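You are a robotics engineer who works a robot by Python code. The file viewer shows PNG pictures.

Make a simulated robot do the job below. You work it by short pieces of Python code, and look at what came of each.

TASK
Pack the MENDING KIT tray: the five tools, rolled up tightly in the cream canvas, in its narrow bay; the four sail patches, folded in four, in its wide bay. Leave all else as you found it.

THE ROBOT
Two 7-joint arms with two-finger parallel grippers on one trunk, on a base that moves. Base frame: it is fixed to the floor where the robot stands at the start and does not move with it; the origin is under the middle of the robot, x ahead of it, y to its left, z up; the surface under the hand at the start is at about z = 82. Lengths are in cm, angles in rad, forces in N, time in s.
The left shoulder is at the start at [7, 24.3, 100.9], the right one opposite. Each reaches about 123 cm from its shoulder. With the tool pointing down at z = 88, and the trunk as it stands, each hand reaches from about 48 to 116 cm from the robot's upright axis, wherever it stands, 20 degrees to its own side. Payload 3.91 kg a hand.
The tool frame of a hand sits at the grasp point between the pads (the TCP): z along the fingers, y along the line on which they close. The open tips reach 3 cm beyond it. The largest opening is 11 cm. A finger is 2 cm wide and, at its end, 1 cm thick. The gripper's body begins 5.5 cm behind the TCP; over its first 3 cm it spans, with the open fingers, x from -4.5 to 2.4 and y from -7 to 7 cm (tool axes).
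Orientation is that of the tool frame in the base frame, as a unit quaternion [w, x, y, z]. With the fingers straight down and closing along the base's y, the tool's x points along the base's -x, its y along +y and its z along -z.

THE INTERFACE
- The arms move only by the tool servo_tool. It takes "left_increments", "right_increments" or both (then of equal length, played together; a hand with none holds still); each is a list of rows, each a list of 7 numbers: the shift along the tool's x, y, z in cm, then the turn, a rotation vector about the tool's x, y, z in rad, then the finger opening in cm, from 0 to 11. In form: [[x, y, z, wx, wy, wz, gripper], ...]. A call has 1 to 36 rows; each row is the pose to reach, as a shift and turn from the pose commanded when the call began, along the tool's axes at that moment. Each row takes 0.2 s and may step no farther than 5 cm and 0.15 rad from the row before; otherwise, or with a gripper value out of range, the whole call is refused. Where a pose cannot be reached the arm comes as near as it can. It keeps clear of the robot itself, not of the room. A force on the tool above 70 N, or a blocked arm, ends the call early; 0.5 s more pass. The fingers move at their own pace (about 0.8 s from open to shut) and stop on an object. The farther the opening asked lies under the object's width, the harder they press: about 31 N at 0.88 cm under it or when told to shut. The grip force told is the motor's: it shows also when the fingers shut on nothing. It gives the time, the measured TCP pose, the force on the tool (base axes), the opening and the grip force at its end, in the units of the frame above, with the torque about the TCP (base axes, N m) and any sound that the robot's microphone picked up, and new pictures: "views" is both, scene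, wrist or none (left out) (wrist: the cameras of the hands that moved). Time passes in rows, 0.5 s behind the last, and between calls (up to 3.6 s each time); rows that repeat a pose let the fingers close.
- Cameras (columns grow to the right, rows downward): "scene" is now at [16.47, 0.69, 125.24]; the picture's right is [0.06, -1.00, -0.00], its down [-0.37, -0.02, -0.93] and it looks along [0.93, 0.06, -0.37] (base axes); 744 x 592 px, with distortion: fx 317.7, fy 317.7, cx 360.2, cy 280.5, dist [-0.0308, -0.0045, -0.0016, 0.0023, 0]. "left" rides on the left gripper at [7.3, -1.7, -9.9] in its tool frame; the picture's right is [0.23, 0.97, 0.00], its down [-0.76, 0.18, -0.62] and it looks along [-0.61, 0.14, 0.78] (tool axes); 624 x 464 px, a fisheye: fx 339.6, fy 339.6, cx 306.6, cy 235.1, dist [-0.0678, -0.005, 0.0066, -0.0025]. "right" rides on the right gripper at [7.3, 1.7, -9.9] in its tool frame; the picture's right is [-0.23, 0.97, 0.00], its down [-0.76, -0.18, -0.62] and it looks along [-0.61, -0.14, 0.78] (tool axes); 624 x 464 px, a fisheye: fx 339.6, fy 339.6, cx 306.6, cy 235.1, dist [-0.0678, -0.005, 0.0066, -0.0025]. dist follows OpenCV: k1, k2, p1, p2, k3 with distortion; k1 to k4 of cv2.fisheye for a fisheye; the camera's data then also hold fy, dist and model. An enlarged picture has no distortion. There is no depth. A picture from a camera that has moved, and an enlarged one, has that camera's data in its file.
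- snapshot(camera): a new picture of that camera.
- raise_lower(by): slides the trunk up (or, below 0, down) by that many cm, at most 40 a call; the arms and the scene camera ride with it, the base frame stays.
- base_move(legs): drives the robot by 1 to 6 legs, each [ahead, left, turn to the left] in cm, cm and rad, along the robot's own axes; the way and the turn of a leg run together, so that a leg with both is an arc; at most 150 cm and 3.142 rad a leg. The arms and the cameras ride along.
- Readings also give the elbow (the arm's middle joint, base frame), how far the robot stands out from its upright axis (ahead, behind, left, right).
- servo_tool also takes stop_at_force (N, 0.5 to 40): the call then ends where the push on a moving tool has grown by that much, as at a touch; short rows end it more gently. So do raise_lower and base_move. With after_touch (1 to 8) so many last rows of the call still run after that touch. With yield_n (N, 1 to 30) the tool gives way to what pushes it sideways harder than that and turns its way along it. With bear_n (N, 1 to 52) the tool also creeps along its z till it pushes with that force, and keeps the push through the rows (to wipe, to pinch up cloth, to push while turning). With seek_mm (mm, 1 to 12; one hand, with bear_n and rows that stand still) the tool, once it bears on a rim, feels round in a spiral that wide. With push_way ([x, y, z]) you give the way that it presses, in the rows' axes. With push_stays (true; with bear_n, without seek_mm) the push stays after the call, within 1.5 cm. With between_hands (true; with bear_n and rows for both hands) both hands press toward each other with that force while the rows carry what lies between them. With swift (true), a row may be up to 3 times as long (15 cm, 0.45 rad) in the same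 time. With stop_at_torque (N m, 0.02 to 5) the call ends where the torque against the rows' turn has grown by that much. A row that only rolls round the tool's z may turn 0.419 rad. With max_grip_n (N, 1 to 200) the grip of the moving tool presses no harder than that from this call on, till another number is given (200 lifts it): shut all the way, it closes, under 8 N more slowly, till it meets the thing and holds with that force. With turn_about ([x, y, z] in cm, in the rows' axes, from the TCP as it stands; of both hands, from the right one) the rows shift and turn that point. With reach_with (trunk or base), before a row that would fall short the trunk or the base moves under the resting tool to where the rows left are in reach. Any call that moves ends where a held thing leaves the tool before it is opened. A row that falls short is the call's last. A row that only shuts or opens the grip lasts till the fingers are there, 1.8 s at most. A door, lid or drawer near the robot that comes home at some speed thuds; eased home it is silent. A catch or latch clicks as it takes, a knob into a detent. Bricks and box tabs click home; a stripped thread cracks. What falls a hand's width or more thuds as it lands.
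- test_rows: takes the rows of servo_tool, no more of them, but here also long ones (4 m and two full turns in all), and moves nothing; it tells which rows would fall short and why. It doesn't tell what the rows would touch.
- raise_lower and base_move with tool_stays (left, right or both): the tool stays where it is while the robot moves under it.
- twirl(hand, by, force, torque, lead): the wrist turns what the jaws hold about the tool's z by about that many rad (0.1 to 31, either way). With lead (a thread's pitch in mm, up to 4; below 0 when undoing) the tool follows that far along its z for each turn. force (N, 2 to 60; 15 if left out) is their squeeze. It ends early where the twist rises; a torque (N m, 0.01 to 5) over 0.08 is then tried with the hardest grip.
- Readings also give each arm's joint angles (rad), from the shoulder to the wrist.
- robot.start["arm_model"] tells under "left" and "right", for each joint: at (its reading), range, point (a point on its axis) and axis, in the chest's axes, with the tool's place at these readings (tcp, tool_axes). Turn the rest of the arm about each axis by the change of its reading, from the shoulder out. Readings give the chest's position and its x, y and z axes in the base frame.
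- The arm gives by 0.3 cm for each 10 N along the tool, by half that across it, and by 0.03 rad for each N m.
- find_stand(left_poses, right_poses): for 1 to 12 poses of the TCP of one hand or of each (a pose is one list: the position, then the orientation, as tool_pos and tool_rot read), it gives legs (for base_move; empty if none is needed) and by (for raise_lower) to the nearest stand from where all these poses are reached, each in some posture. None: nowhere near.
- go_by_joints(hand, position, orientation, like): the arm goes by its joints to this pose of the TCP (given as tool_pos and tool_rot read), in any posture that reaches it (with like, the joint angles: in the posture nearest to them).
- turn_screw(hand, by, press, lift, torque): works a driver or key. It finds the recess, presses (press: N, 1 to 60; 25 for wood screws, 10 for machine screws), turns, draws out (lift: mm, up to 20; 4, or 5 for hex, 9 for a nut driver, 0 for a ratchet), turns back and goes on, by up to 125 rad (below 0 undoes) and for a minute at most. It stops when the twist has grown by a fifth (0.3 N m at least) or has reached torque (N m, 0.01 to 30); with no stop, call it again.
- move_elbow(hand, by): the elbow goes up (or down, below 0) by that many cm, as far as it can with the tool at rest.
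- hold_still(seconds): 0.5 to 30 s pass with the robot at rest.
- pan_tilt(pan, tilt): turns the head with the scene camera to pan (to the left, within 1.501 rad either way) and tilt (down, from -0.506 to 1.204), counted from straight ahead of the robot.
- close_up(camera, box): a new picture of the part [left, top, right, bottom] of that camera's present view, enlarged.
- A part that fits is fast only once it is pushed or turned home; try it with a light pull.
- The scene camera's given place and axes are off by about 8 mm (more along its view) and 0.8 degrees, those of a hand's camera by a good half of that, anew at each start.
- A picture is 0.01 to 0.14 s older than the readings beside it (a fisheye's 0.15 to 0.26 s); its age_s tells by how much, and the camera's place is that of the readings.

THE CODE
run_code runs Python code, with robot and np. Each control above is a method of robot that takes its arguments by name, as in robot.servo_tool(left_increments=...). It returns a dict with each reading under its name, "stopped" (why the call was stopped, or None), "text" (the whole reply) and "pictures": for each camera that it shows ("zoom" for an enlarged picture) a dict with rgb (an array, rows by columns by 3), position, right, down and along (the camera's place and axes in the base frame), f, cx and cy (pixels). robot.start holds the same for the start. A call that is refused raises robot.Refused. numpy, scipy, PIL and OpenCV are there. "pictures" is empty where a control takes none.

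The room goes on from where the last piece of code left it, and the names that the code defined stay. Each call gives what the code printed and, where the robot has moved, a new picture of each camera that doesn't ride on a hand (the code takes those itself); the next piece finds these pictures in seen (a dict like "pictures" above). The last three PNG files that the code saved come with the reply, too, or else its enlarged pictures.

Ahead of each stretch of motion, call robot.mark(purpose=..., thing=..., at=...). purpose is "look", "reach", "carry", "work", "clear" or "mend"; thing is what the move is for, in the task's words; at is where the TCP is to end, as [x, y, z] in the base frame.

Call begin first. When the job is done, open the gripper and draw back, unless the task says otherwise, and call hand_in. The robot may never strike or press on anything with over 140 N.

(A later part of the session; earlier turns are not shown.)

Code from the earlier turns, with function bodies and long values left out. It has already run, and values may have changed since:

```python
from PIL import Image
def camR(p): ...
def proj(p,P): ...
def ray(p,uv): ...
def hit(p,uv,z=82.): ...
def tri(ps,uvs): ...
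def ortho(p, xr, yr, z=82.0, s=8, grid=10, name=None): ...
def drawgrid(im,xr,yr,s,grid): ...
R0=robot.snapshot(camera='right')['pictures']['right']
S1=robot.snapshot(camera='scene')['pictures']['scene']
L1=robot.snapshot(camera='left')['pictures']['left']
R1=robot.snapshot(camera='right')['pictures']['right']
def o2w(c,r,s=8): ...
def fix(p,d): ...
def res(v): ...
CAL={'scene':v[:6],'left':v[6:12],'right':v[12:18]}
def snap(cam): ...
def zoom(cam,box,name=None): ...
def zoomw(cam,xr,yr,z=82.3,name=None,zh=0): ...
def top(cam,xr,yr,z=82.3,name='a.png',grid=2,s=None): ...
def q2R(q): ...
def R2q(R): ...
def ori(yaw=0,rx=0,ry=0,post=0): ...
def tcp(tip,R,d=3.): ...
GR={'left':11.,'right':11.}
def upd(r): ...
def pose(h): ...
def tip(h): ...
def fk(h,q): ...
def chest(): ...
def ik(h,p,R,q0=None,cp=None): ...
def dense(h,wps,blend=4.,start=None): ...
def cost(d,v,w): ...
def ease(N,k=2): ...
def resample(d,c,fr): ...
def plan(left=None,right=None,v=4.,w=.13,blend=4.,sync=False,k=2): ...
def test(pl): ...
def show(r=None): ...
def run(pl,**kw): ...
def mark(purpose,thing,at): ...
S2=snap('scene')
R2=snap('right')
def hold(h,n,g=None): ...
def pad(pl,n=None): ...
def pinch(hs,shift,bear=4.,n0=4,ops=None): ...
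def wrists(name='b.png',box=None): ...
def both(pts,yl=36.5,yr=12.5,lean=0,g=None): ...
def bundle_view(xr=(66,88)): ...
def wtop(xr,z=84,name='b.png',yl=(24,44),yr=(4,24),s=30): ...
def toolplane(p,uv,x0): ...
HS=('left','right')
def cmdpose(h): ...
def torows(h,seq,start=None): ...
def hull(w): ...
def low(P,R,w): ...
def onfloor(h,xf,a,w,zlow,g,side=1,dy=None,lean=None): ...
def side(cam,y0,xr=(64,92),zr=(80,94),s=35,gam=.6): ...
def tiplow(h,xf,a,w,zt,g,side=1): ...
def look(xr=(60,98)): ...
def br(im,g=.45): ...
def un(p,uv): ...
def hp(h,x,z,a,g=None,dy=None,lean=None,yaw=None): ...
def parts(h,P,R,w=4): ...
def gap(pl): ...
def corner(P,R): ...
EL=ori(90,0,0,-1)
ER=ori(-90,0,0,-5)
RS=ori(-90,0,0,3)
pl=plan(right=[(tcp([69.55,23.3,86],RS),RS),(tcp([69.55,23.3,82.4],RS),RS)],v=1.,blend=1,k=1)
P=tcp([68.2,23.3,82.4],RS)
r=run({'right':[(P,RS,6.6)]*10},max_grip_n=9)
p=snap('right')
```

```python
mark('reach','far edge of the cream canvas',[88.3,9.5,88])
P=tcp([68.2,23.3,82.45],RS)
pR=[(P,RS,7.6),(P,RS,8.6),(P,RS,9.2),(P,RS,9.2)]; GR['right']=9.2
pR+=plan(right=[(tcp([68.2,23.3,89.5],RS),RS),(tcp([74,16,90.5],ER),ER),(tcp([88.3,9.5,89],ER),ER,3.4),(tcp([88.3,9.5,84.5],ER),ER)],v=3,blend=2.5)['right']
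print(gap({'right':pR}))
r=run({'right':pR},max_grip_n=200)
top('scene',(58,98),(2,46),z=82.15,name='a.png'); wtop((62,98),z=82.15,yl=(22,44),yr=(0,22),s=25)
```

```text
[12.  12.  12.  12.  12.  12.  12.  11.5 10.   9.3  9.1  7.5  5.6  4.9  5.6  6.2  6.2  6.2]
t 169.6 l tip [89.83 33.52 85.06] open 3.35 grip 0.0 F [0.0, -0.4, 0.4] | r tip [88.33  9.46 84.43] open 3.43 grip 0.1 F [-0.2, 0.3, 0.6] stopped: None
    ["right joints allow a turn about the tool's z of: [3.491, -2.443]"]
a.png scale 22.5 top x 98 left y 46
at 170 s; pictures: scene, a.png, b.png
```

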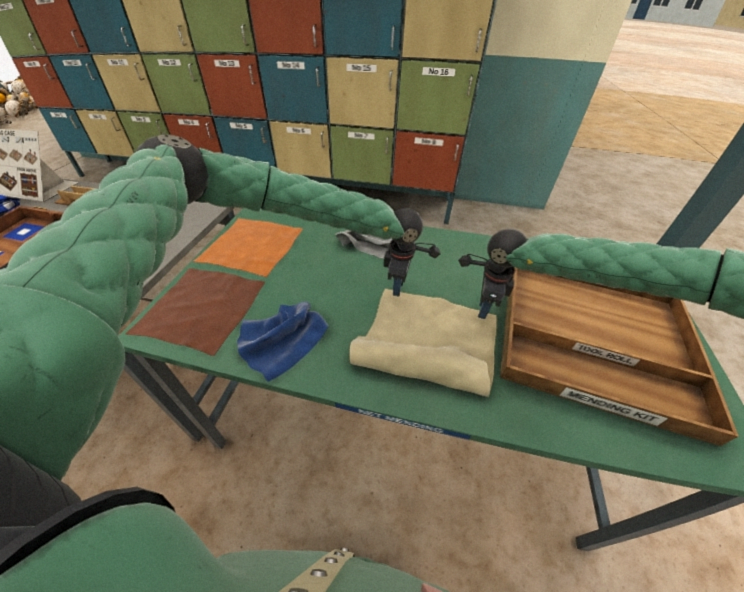

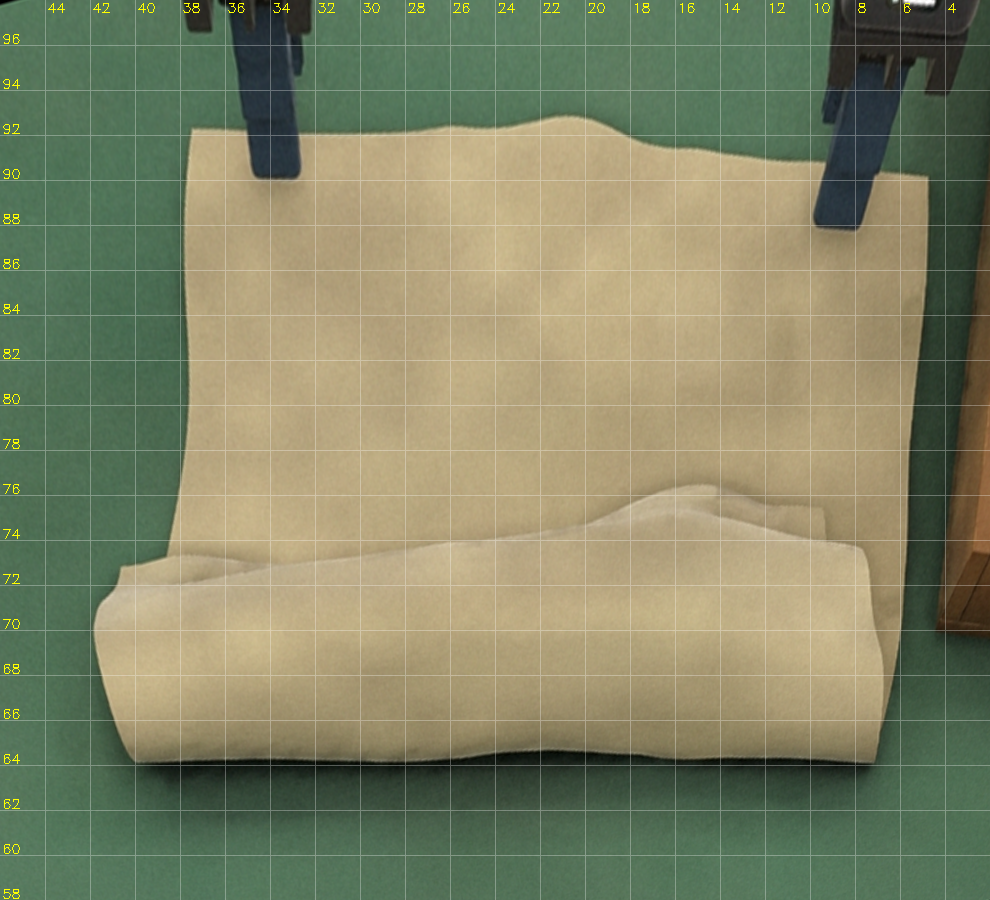

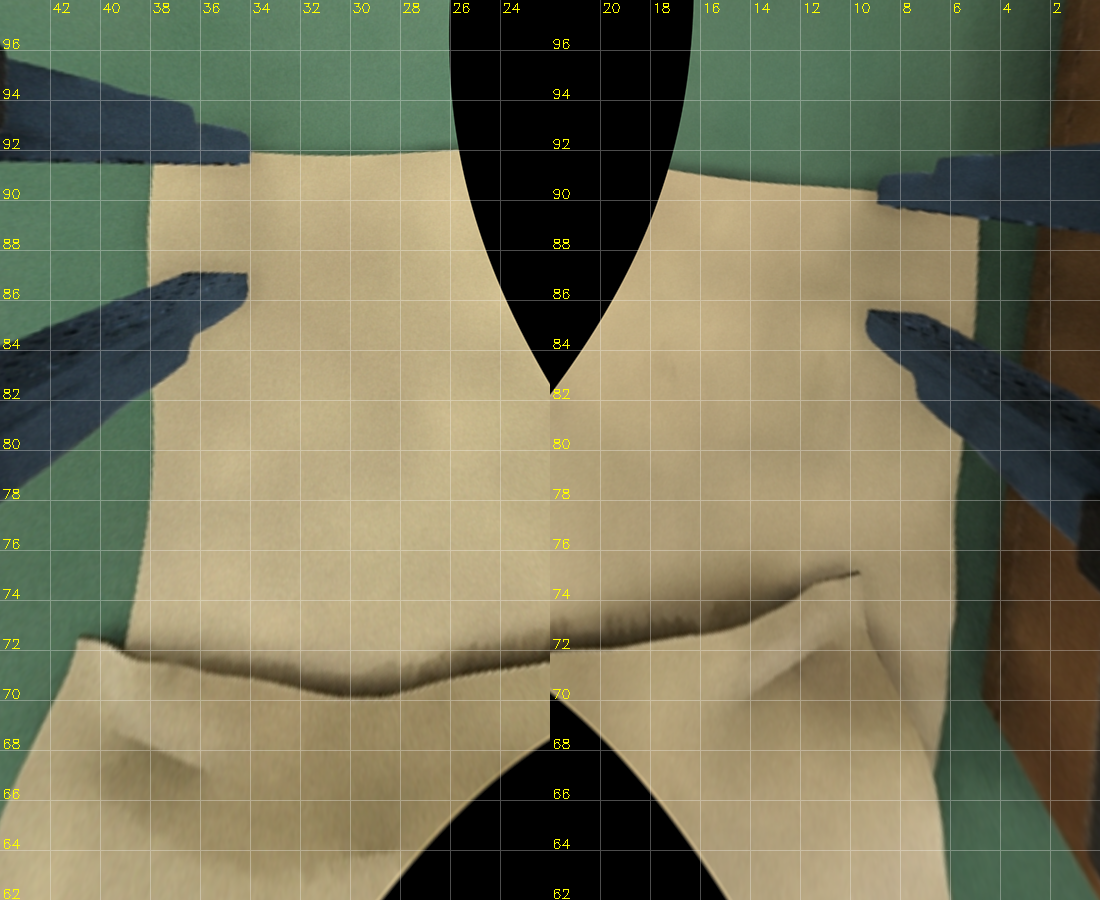

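```python
mark('reach','far edge of the cream canvas',[89,22.5,85.2])
pl=plan(left=[(tcp([89.7,33.2,83.6],EL),EL),(tcp([89.7,33.2,82.45],EL),EL)],right=[(tcp([88.45,12,83.6],ER),ER),(tcp([88.45,12,82.45],ER),ER)],v=1.2,k=1,blend=1)
print(gap(pl),test(pl)['text']); r=run(pl)
r=pinch(HS,{'left':[-1,0,0],'right':[-1,0,0]})
wrists('b.png',[200,90,420,290])
def wrap(pts):
    o={'left':[],'right':[]}
    for x,z,a,dx in pts:
        Rl=ori(90,-4,a,-1); Rr=ori(-90,4,a,-3)
        o['left'].append((tcp([x+dx,33.9,z],Rl),Rl)); o['right'].append((tcp([x-dx,12.7,z],Rr),Rr))
    return o
W1=[(90,84.5,0,.6),(94.2,87.5,0,.6),(91,93.2,0,.6),(86,96.6,0,.5),(80.3,97.9,-5,.4)]
W2=[(75,96.9,-12,.3),(71,94.1,-18,.2),(68.2,90,-24,.1),(67.2,86.5,-28,0),(67.8,84.4,-30,0),(68.8,83.3,-30,0)]
pl=plan(**wrap(W1+W2),v=1.5,sync=True,blend=2); print(gap(pl),test(pl)['text'])
```

```text
[5.7 4.6 3.7 3.3 3.3] every row is in reach
t 171.0 l tip [89.72 33.21 82.4 ] open 3.35 grip 0.1 F [0.1, -0.5, 0.3] | r tip [88.39 12.   82.5 ] open 3.43 grip 0.0 F [0.1, 0.1, 0.1] stopped: None
    ["left joints allow a turn about the tool's z of: [2.443, -3.491]", "right joints allow a turn about the tool's z of: [3.491, -2.443]"]
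t 173.6 l tip [88.71 33.23 82.18] open 0.23 grip 31.4 F [-0.8, -0.4, 4.2] | r tip [87.47 12.06 82.18] open 0.29 grip 4.8 F [0.9, 0.7, 3.6] stopped: None
    ['left_mean force: [0.04, -0.58, 4.37]', 'right_mean force: [0.98, 0.7, 3.68]', "left joints allow a turn about the tool's z of: [2.443, -3.491]", "right joints allow a turn about the tool's z of: [3.491, -2.443]"]
[3.5 4.  4.8 5.  5.  5.  5.  5.  5.  5.  5.  4.9 4.9 4.9 4.9 4.9 4.9 4.9 4.9 4.9 4.9 4.8 4.8 4.8 4.8 4.8 4.8 4.8 4.8 4.8 4.8 4.7 4.7 4.7 4.7 4.7] every row is in reach
at 174 s; pictures: scene, b.png
```

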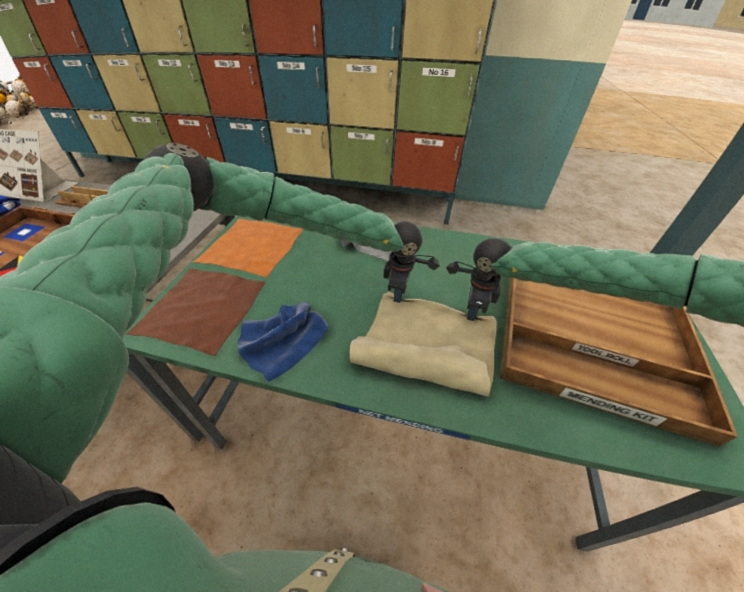

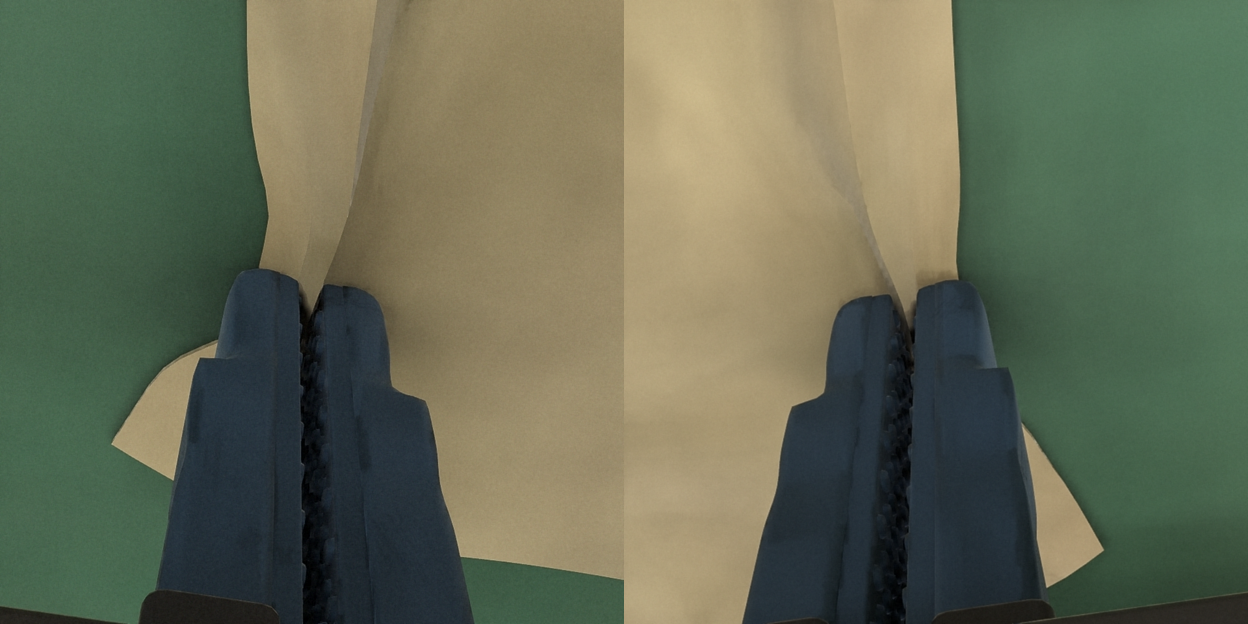

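```python
mark('work','rolling the cream canvas round the five tools',[80.5,23.3,101])
pl=plan(**wrap(W1),v=1.4,sync=True,blend=2); r=run(pl)
top('scene',(60,100),(2,46),z=82.15,name='a.png'); wrists('c.png')
```

```text
t 178.4 l tip [80.63 33.85 97.84] open 0.26 grip 16.3 F [-0.3, -0.6, 0.4] | r tip [79.83 12.71 97.82] open 0.29 grip 4.1 F [0.0, 0.8, -0.4] stopped: None
    ["left joints allow a turn about the tool's z of: [2.618, -3.316]", "right joints allow a turn about the tool's z of: [3.316, -2.618]"]
a.png scale 22.5 top x 100 left y 46
at 179 s; pictures: scene, a.png, c.png
```

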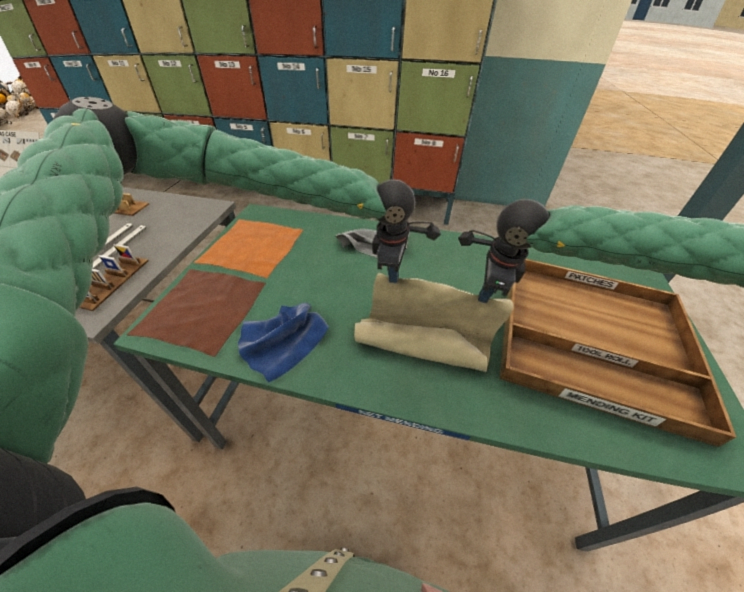

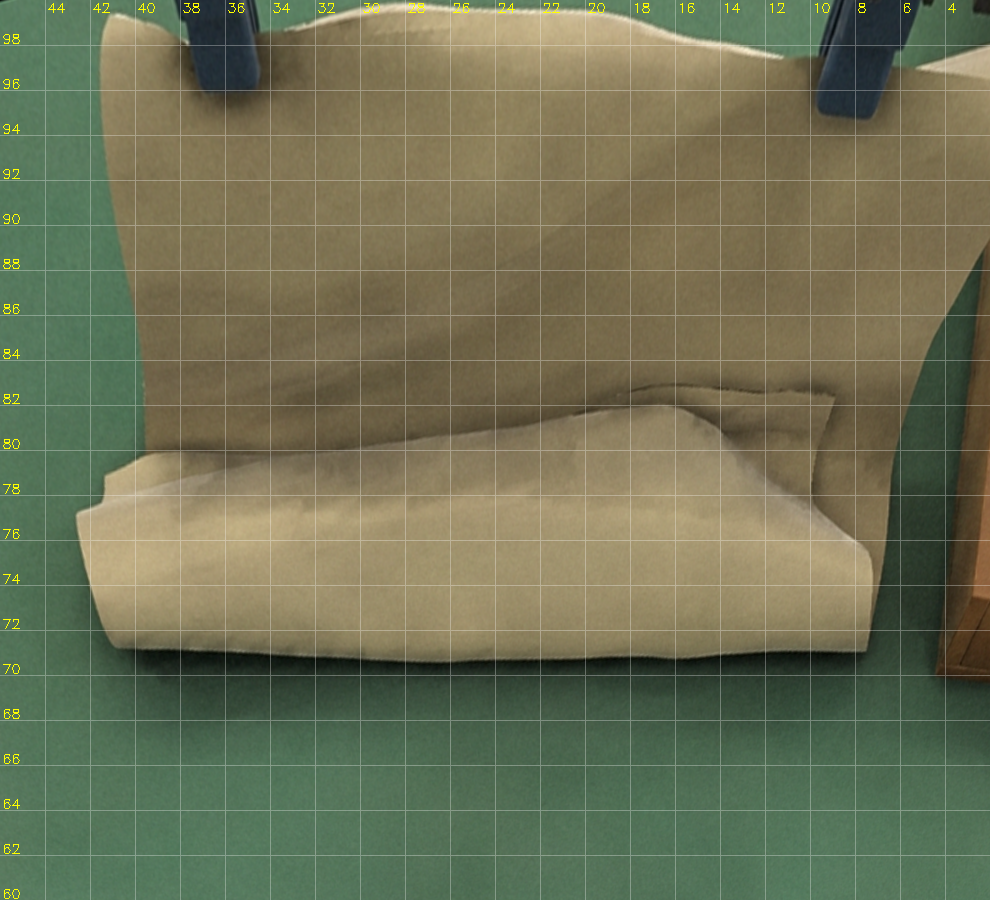

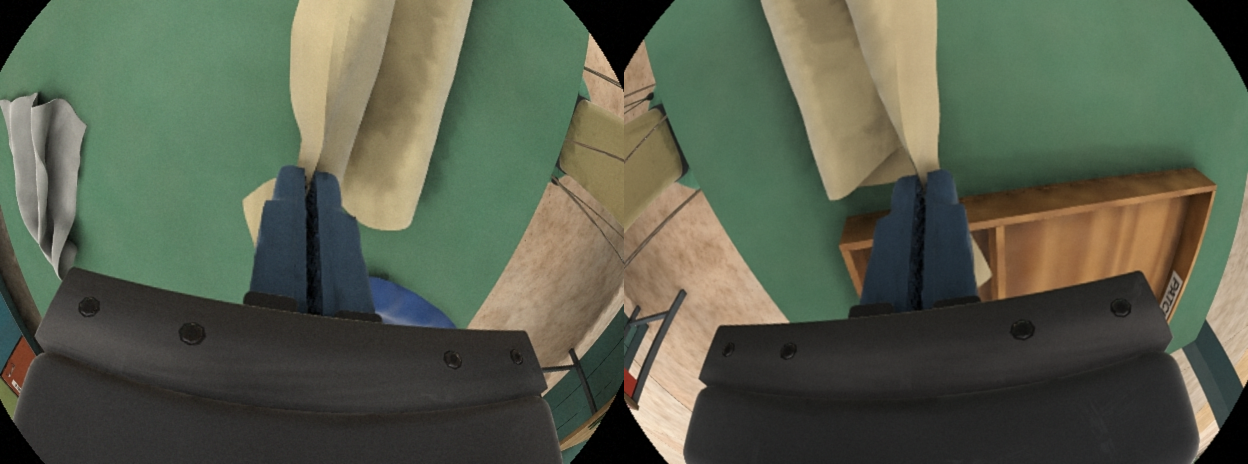

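```python
mark('work','rolling the cream canvas round the five tools',[65.5,23.3,85.8])
W2=[(76,97.7,-9,.3),(72.2,96.4,-14,.25),(68.3,92.8,-20,.2),(66.4,89,-25,.1),(65.9,86.3,-28,0),(66.2,84.4,-30,0),(66.8,83.3,-30,0)]
pl=plan(**wrap(W2),v=1.3,sync=True,blend=1.5); print(test(pl)['text']); r=run(pl,max_grip_n=200)
top('scene',(56,90),(2,46),z=82.15,name='a.png'); wrists('c.png')
```

```text
every row is in reach
t 183.4 l tip [66.86 33.89 83.26] open 0.23 grip 31.2 F [-0.5, -1.4, 0.5] | r tip [66.85 12.67 83.23] open 0.29 grip 4.1 F [0.1, 1.0, 0.6] stopped: None
    ["left joints allow a turn about the tool's z of: [3.665, -3.491]", "right joints allow a turn about the tool's z of: [3.491, -3.665]"]
a.png scale 25.0 top x 90 left y 46
at 187 s; pictures: scene, a.png, c.png
```

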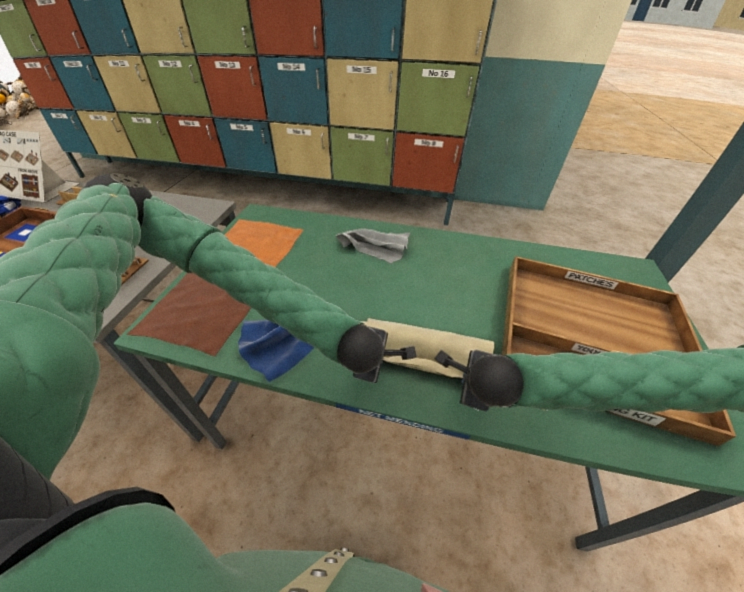

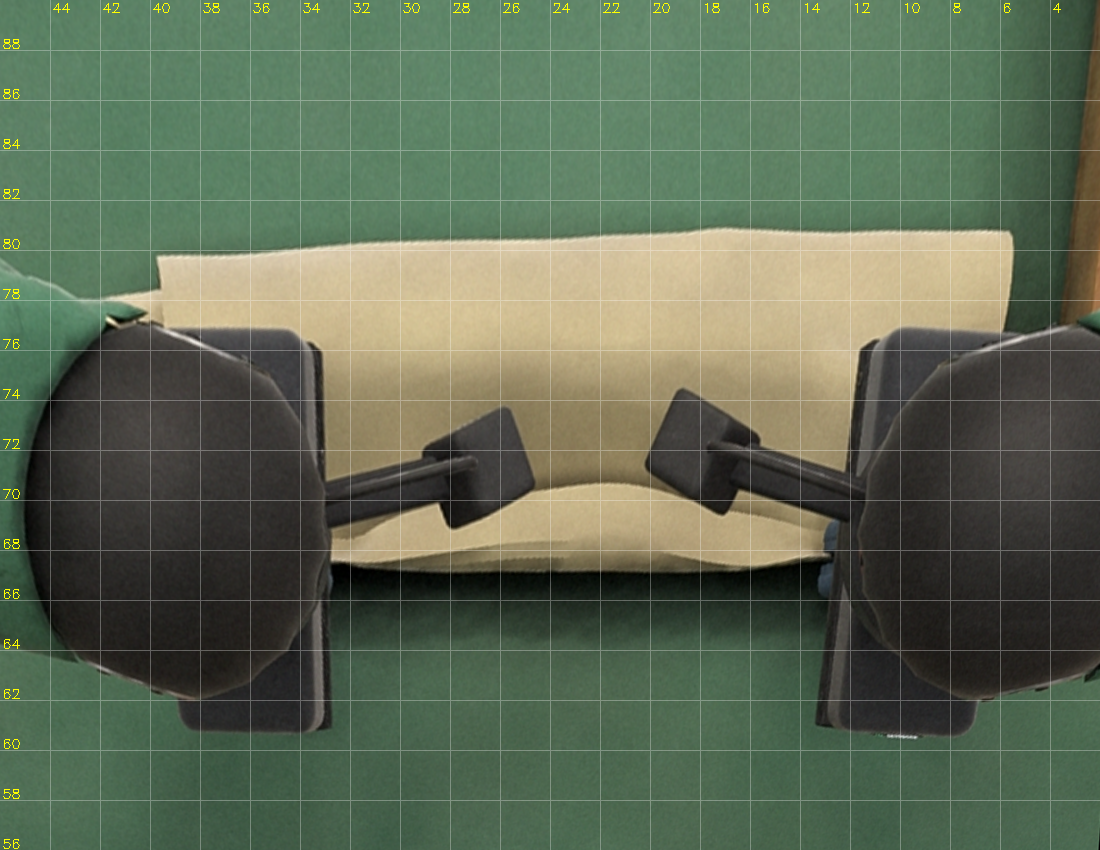

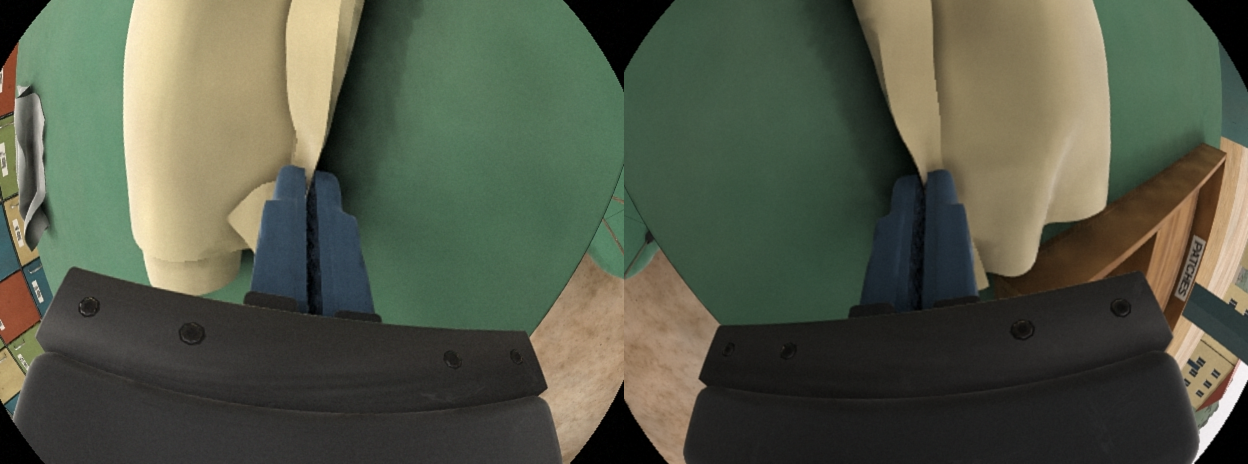

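```python
YC=23.0;DY=4.2;LEAN=27;YAW=0.
mark('reach','rolled-up canvas (tool roll)',[73,23,91])
pl={}
for h in HS:
    p,R=pose(h); pl[h]=[(p+[-0.1,0,.15],R,2.),(p+[-.4,0,.3],R,2.),(p+[-.9,0,.5],R,2.)]; GR[h]=2.
p2=plan(**{h:[hp(h,63.8,85.3,-30,2.,10.6,4),hp(h,65,90,-20,6,9,12),hp(h,73,90.5,0,11),hp(h,73,88,0,11)] for h in HS},v=2.2,sync=True,blend=2)
pl={h:pl[h]+p2[h][1:] for h in pl}
print(gap(pl),test(pl)['text']); r=run(pl)
top('scene',(56,90),(2,46),z=82.15,name='a.png'); wrists('c.png'); wtop((58,86),z=84.5,yl=(23,43),yr=(3,23))
```

```text
[4.8 4.8 4.8 4.8 4.8 5.1 5.2 4.9 4.4 4.  3.6 3.4 3.2 3.2] every row is in reach
t 191.2 l tip [73.02 27.25 88.08] open 11.00 grip 0.0 F [-0.3, -0.7, 0.0] | r tip [73.02 18.75 88.03] open 11.00 grip 0.1 F [0.2, 0.3, 0.2] stopped: None
    ["left joints allow a turn about the tool's z of: [2.618, -3.316]", "right joints allow a turn about the tool's z of: [3.316, -2.618]"]
a.png scale 25.0 top x 90 left y 46
at 191 s; pictures: scene, a.png, c.png, b.png
```

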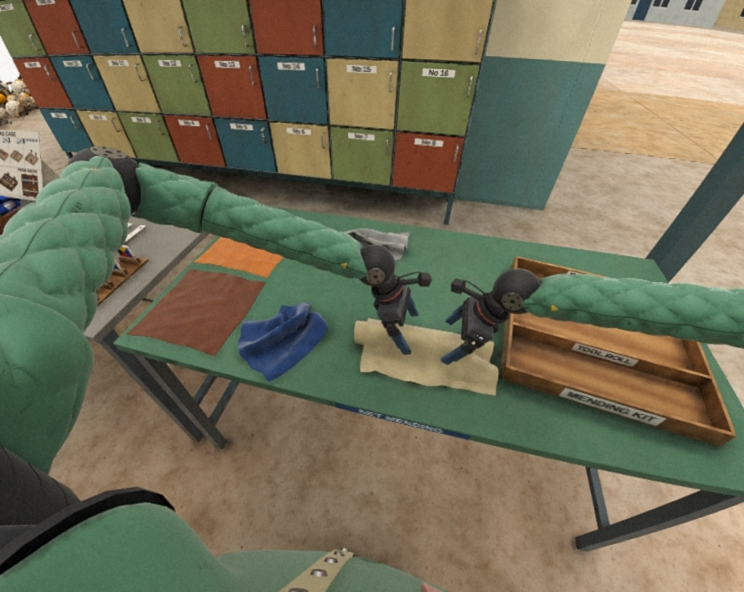

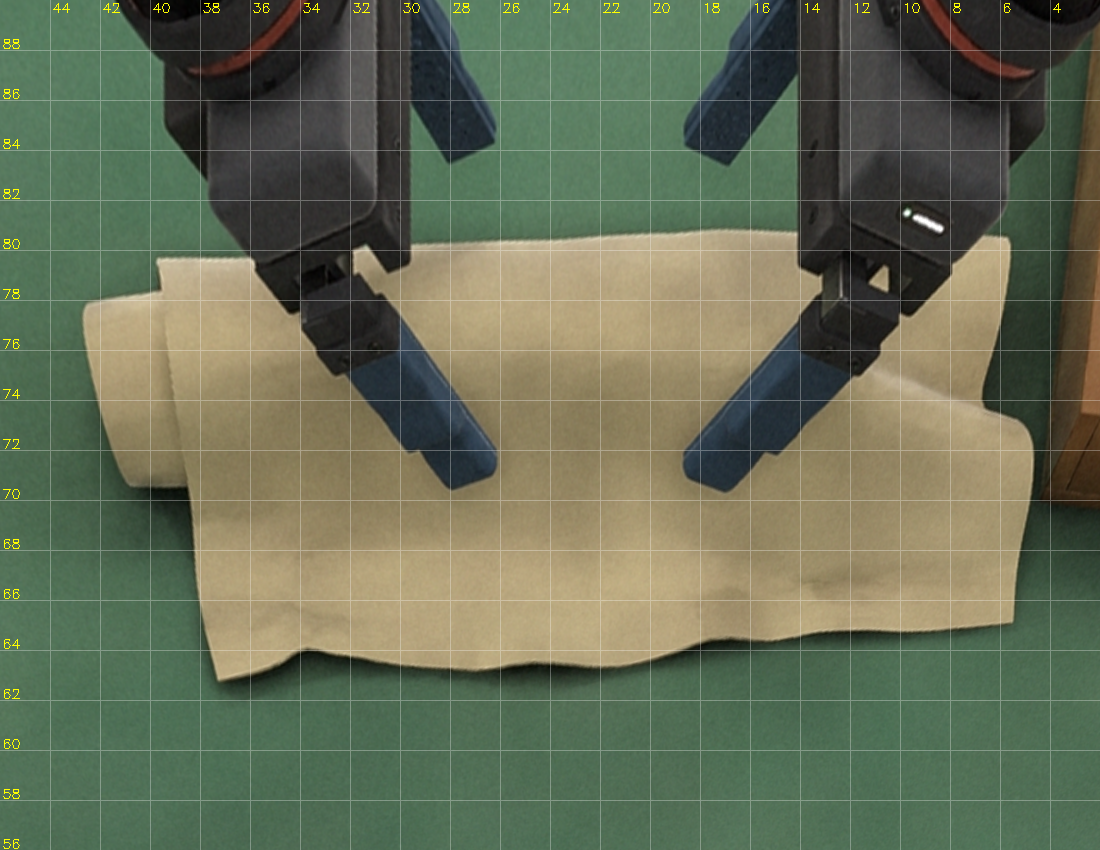

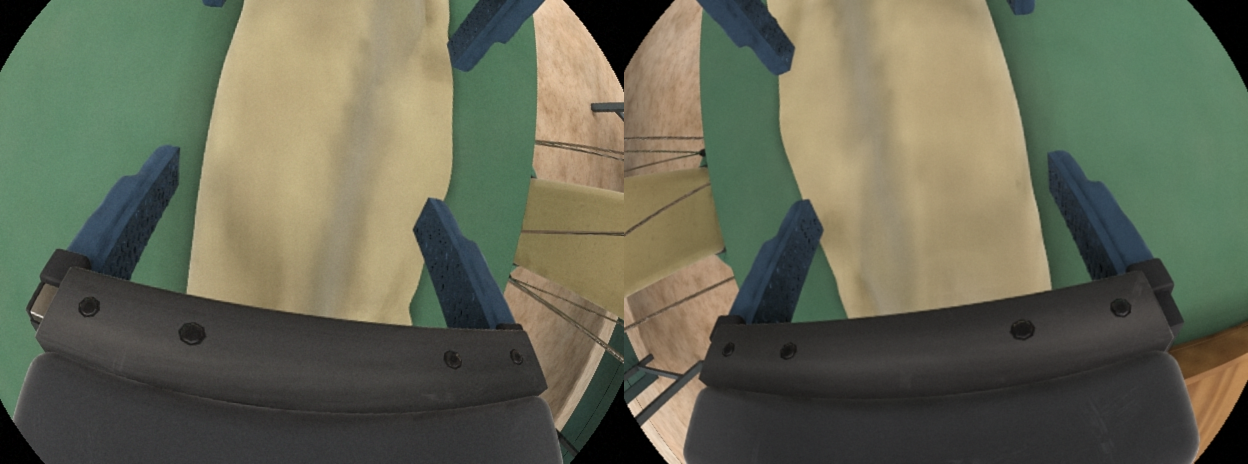

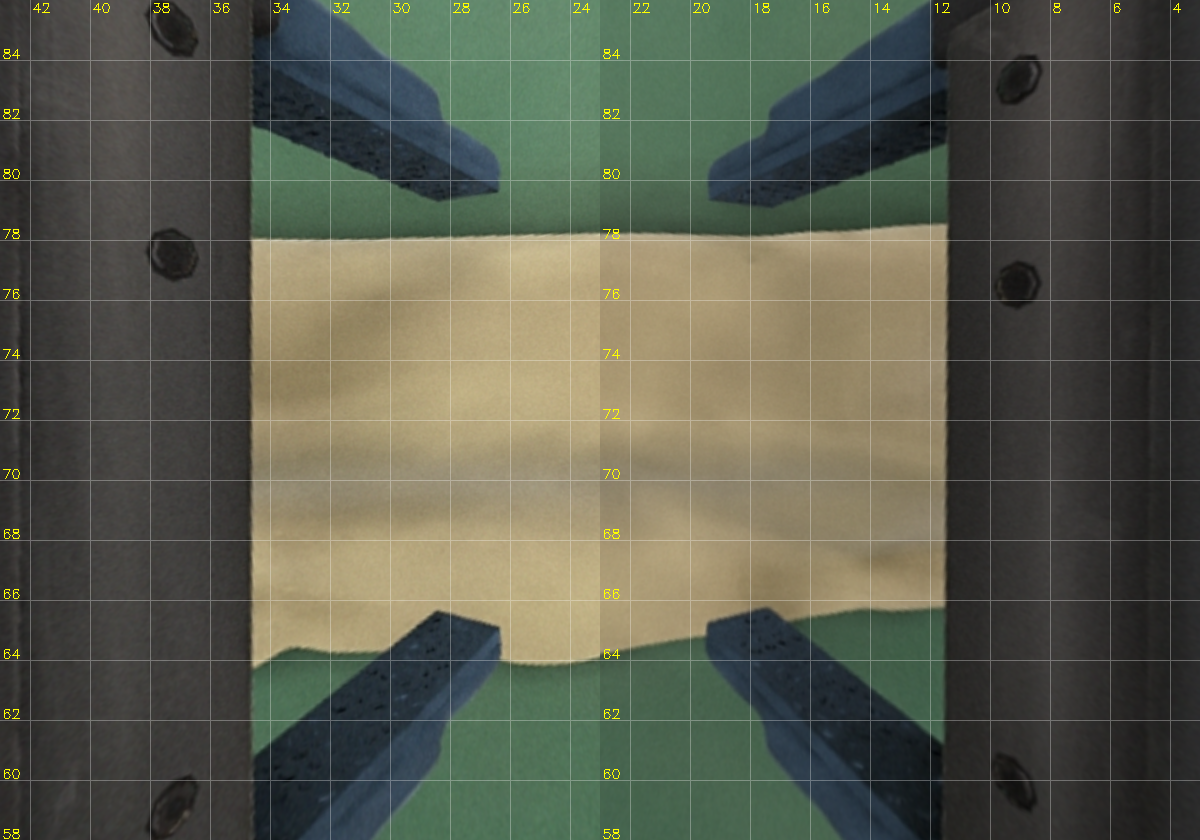

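```python
mark('reach','rolled-up canvas (tool roll)',[73.7,23,85.6])
pl=plan(**{h:[hp(h,73.7,86.5,0,11),hp(h,73.7,82.95,0,11)] for h in HS},v=1.2,sync=True,blend=1,k=1); r=run(pl)
pl={h:[hp(h,73.7,82.95,0,0.)]*8 for h in HS}
r=run(pl,max_grip_n=10)
top('scene',(56,90),(2,46),z=82.15,name='a.png'); wrists('c.png'); wtop((58,86),z=84.5,yl=(23,43),yr=(3,23))
```

```text
t 193.2 l tip [73.78 27.14 82.89] open 11.00 grip 0.0 F [-0.2, -0.8, 0.2] | r tip [73.72 18.8  82.92] open 11.00 grip 0.0 F [-0.1, 0.3, 0.2] stopped: None
    ["left joints allow a turn about the tool's z of: [2.618, -3.316]", "right joints allow a turn about the tool's z of: [3.491, -2.443]"]
t 196.2 l tip [73.56 27.19 82.95] open 7.05 grip 4.4 F [-0.8, -2.3, 0.3] | r tip [73.7  18.84 82.95] open 7.36 grip 4.8 F [0.3, 0.7, 1.4] stopped: None
    ['left_mean force: [-0.3, -0.76, 0.14]', 'right_mean force: [0.08, 0.37, 0.34]', "left joints allow a turn about the tool's z of: [2.618, -3.316]", "right joints allow a turn about the tool's z of: [3.491, -2.443]"]
a.png scale 25.0 top x 90 left y 46
at 197 s; pictures: scene, a.png, c.png, b.png
```

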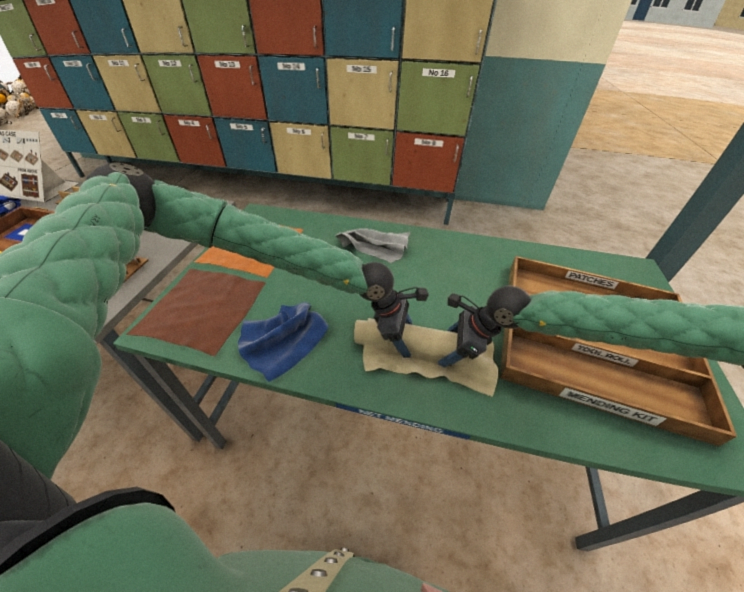

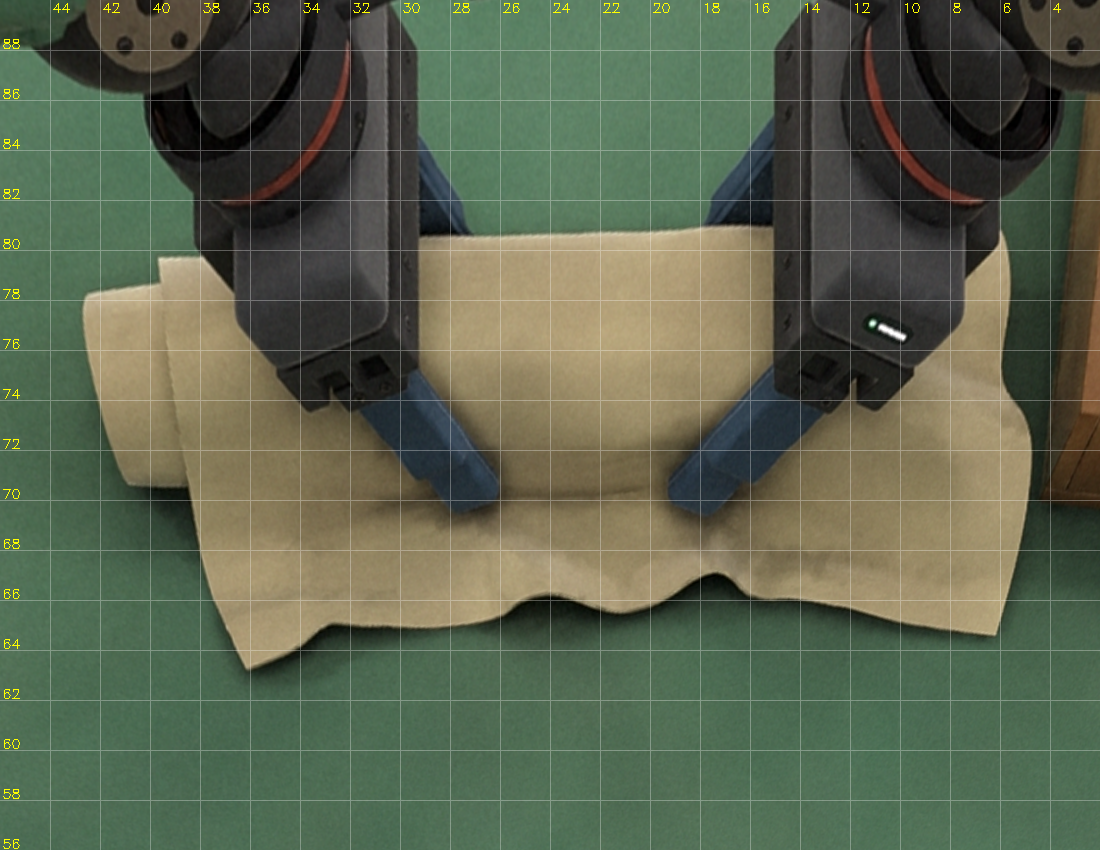

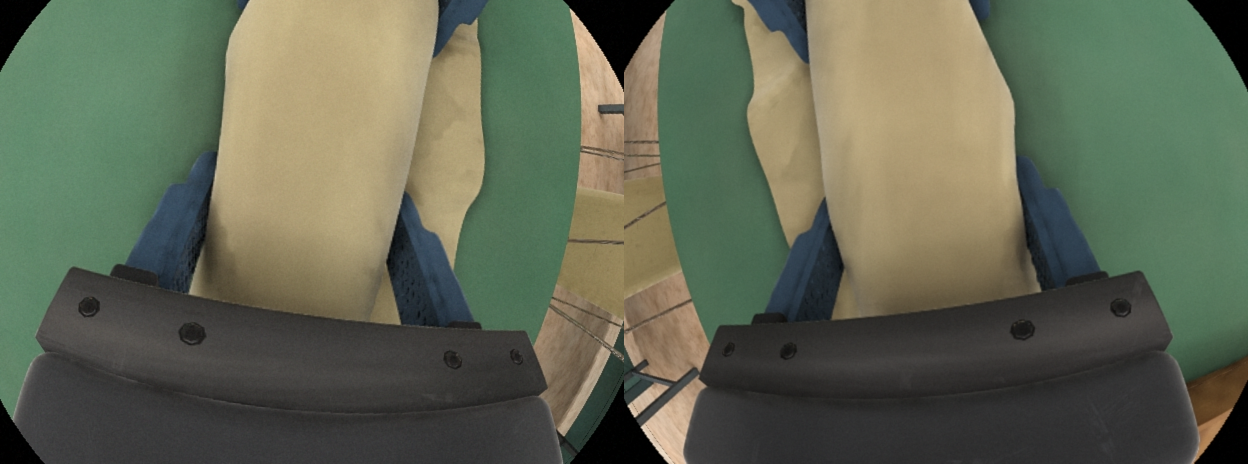

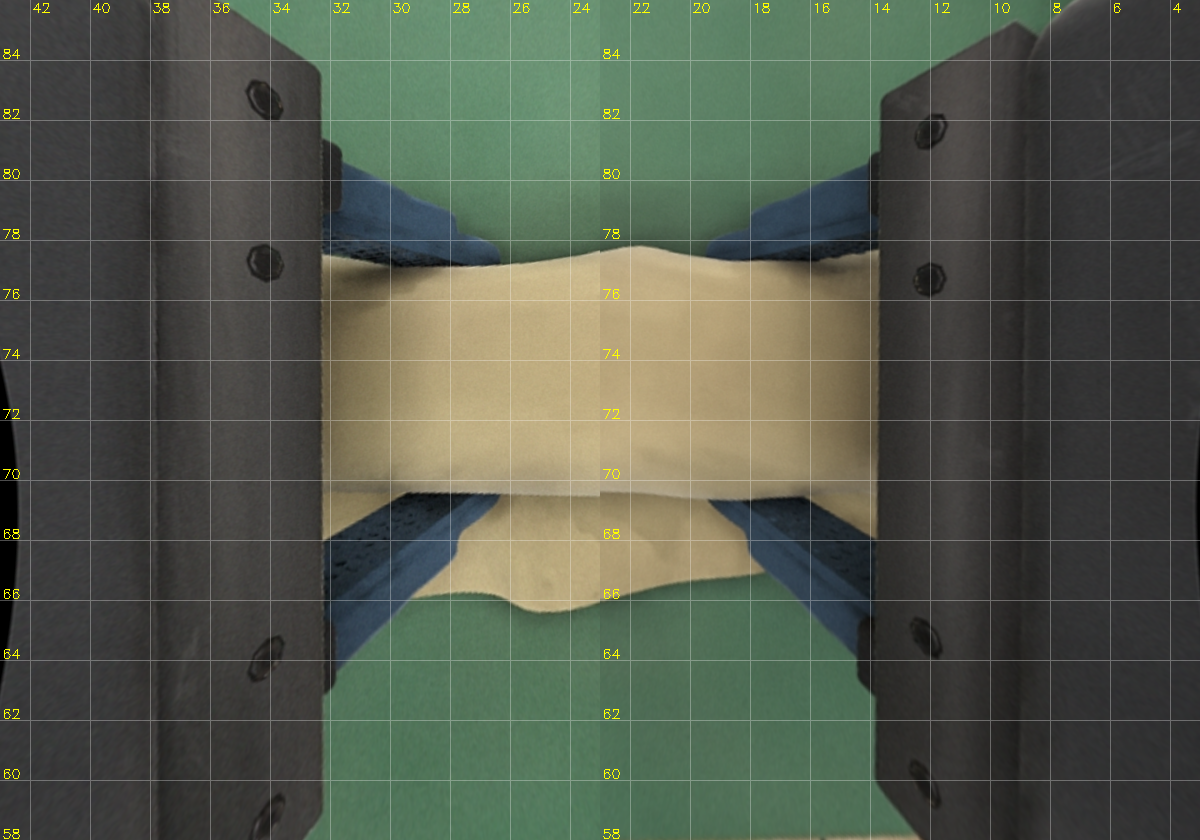

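```python
S1c=fix(S1,CAL['scene']); R1c=fix(R1,CAL['right']); L1c=fix(L1,CAL['left']); R0c=fix(R0,CAL['right']) if isinstance(R0,dict) else None
ia=ortho(S2,(60,120),(-52,10),z=87.5,s=14,grid=5); ib=ortho(R1c,(60,120),(-52,10),z=87.5,s=14,grid=5); ic=ortho(R2,(60,120),(-52,10),z=87.5,s=14,grid=5)
Image.fromarray(ia).save('a.png');Image.fromarray(ib).save('b.png');Image.fromarray(ortho(L1c,(60,120),(-52,10),z=87.5,s=14,grid=5)).save('c.png')
```

```text
at 197 s; pictures: a.png, b.png, c.png
```

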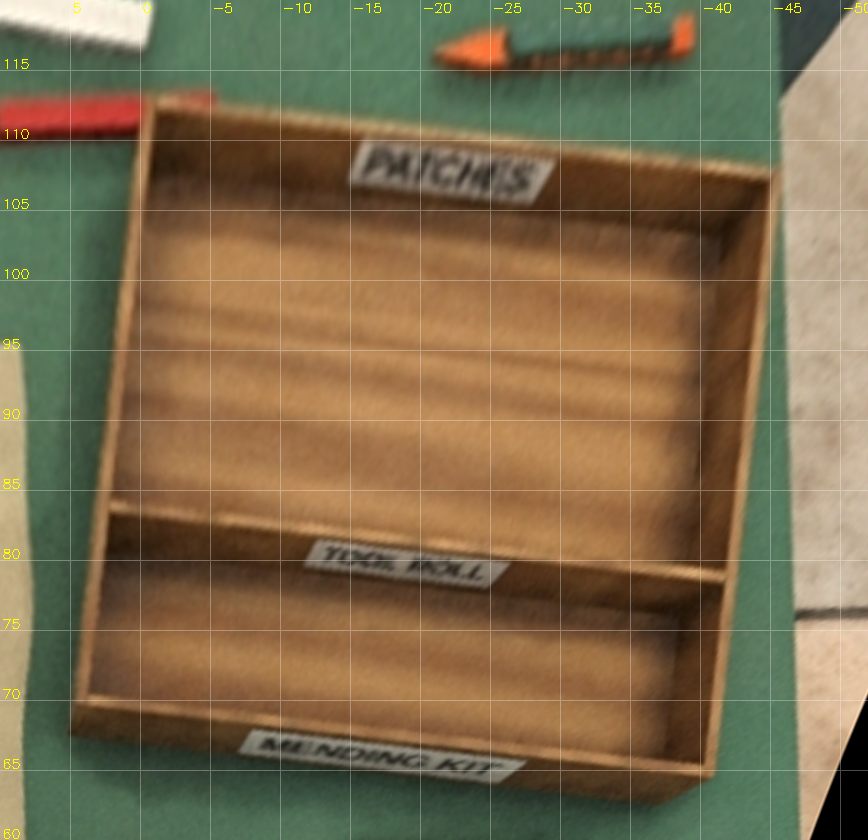

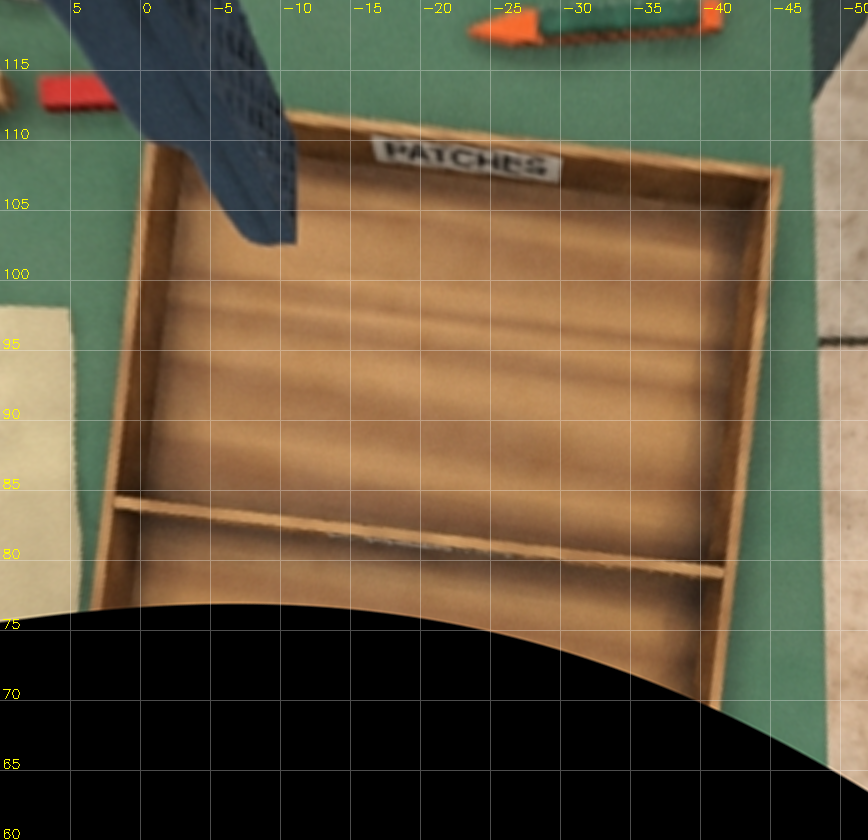

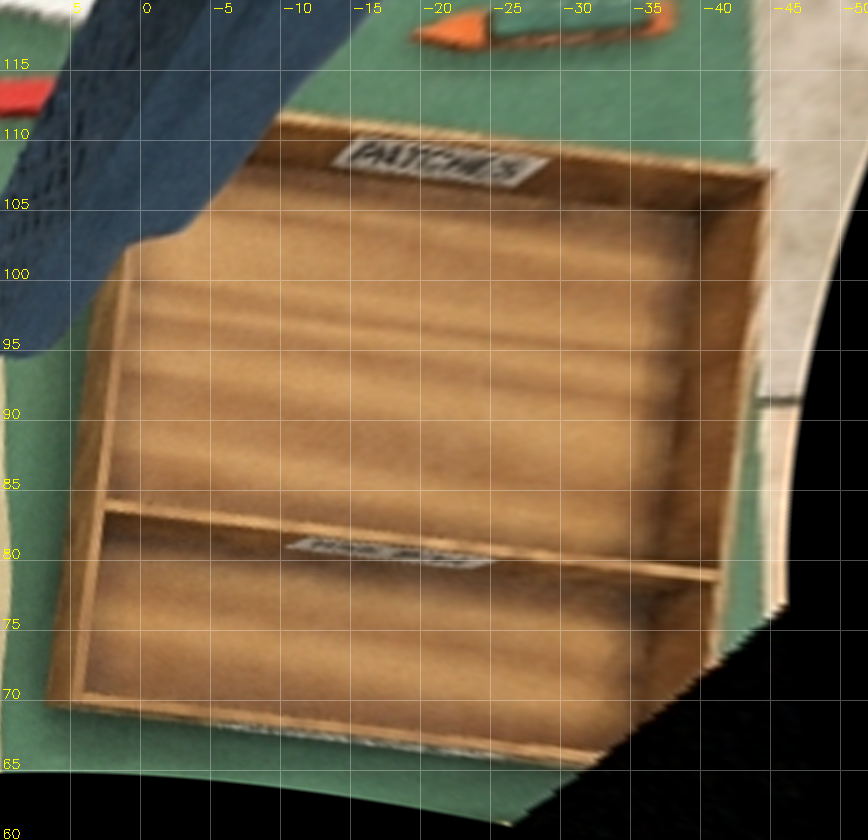

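```python
mark('carry','tool roll to the narrow bay of the MENDING KIT tray',[76,-19.9,97.5])
pl=plan(**{h:[hp(h,73.7,85,0,0.),hp(h,74.5,94.5,0,0.)] for h in HS},v=1.3,sync=True,blend=1,k=3)
r=run(pl,max_grip_n=11)
zoomw('scene',(62,84),(2,46),z=86,zh=12,name='a.png'); wrists('c.png')
```

```text
t 198.0 l tip [73.91 27.23 87.56] open 6.06 grip 0.0 F [-0.2, -0.3, 0.1] | r tip [73.87 18.85 87.44] open 6.68 grip 0.1 F [-0.4, 0.5, 0.2] stopped: stopped in row 6 (left hand): the held thing left the tool; the commanded pose is now the measured one
    ["left joints allow a turn about the tool's z of: [2.618, -3.316]", "right joints allow a turn about the tool's z of: [3.316, -2.443]", 'stopped in row 6 (left hand): the held thing left the tool; the commanded pose is now the measured one']
at 201 s; pictures: scene, a.png, c.png
```

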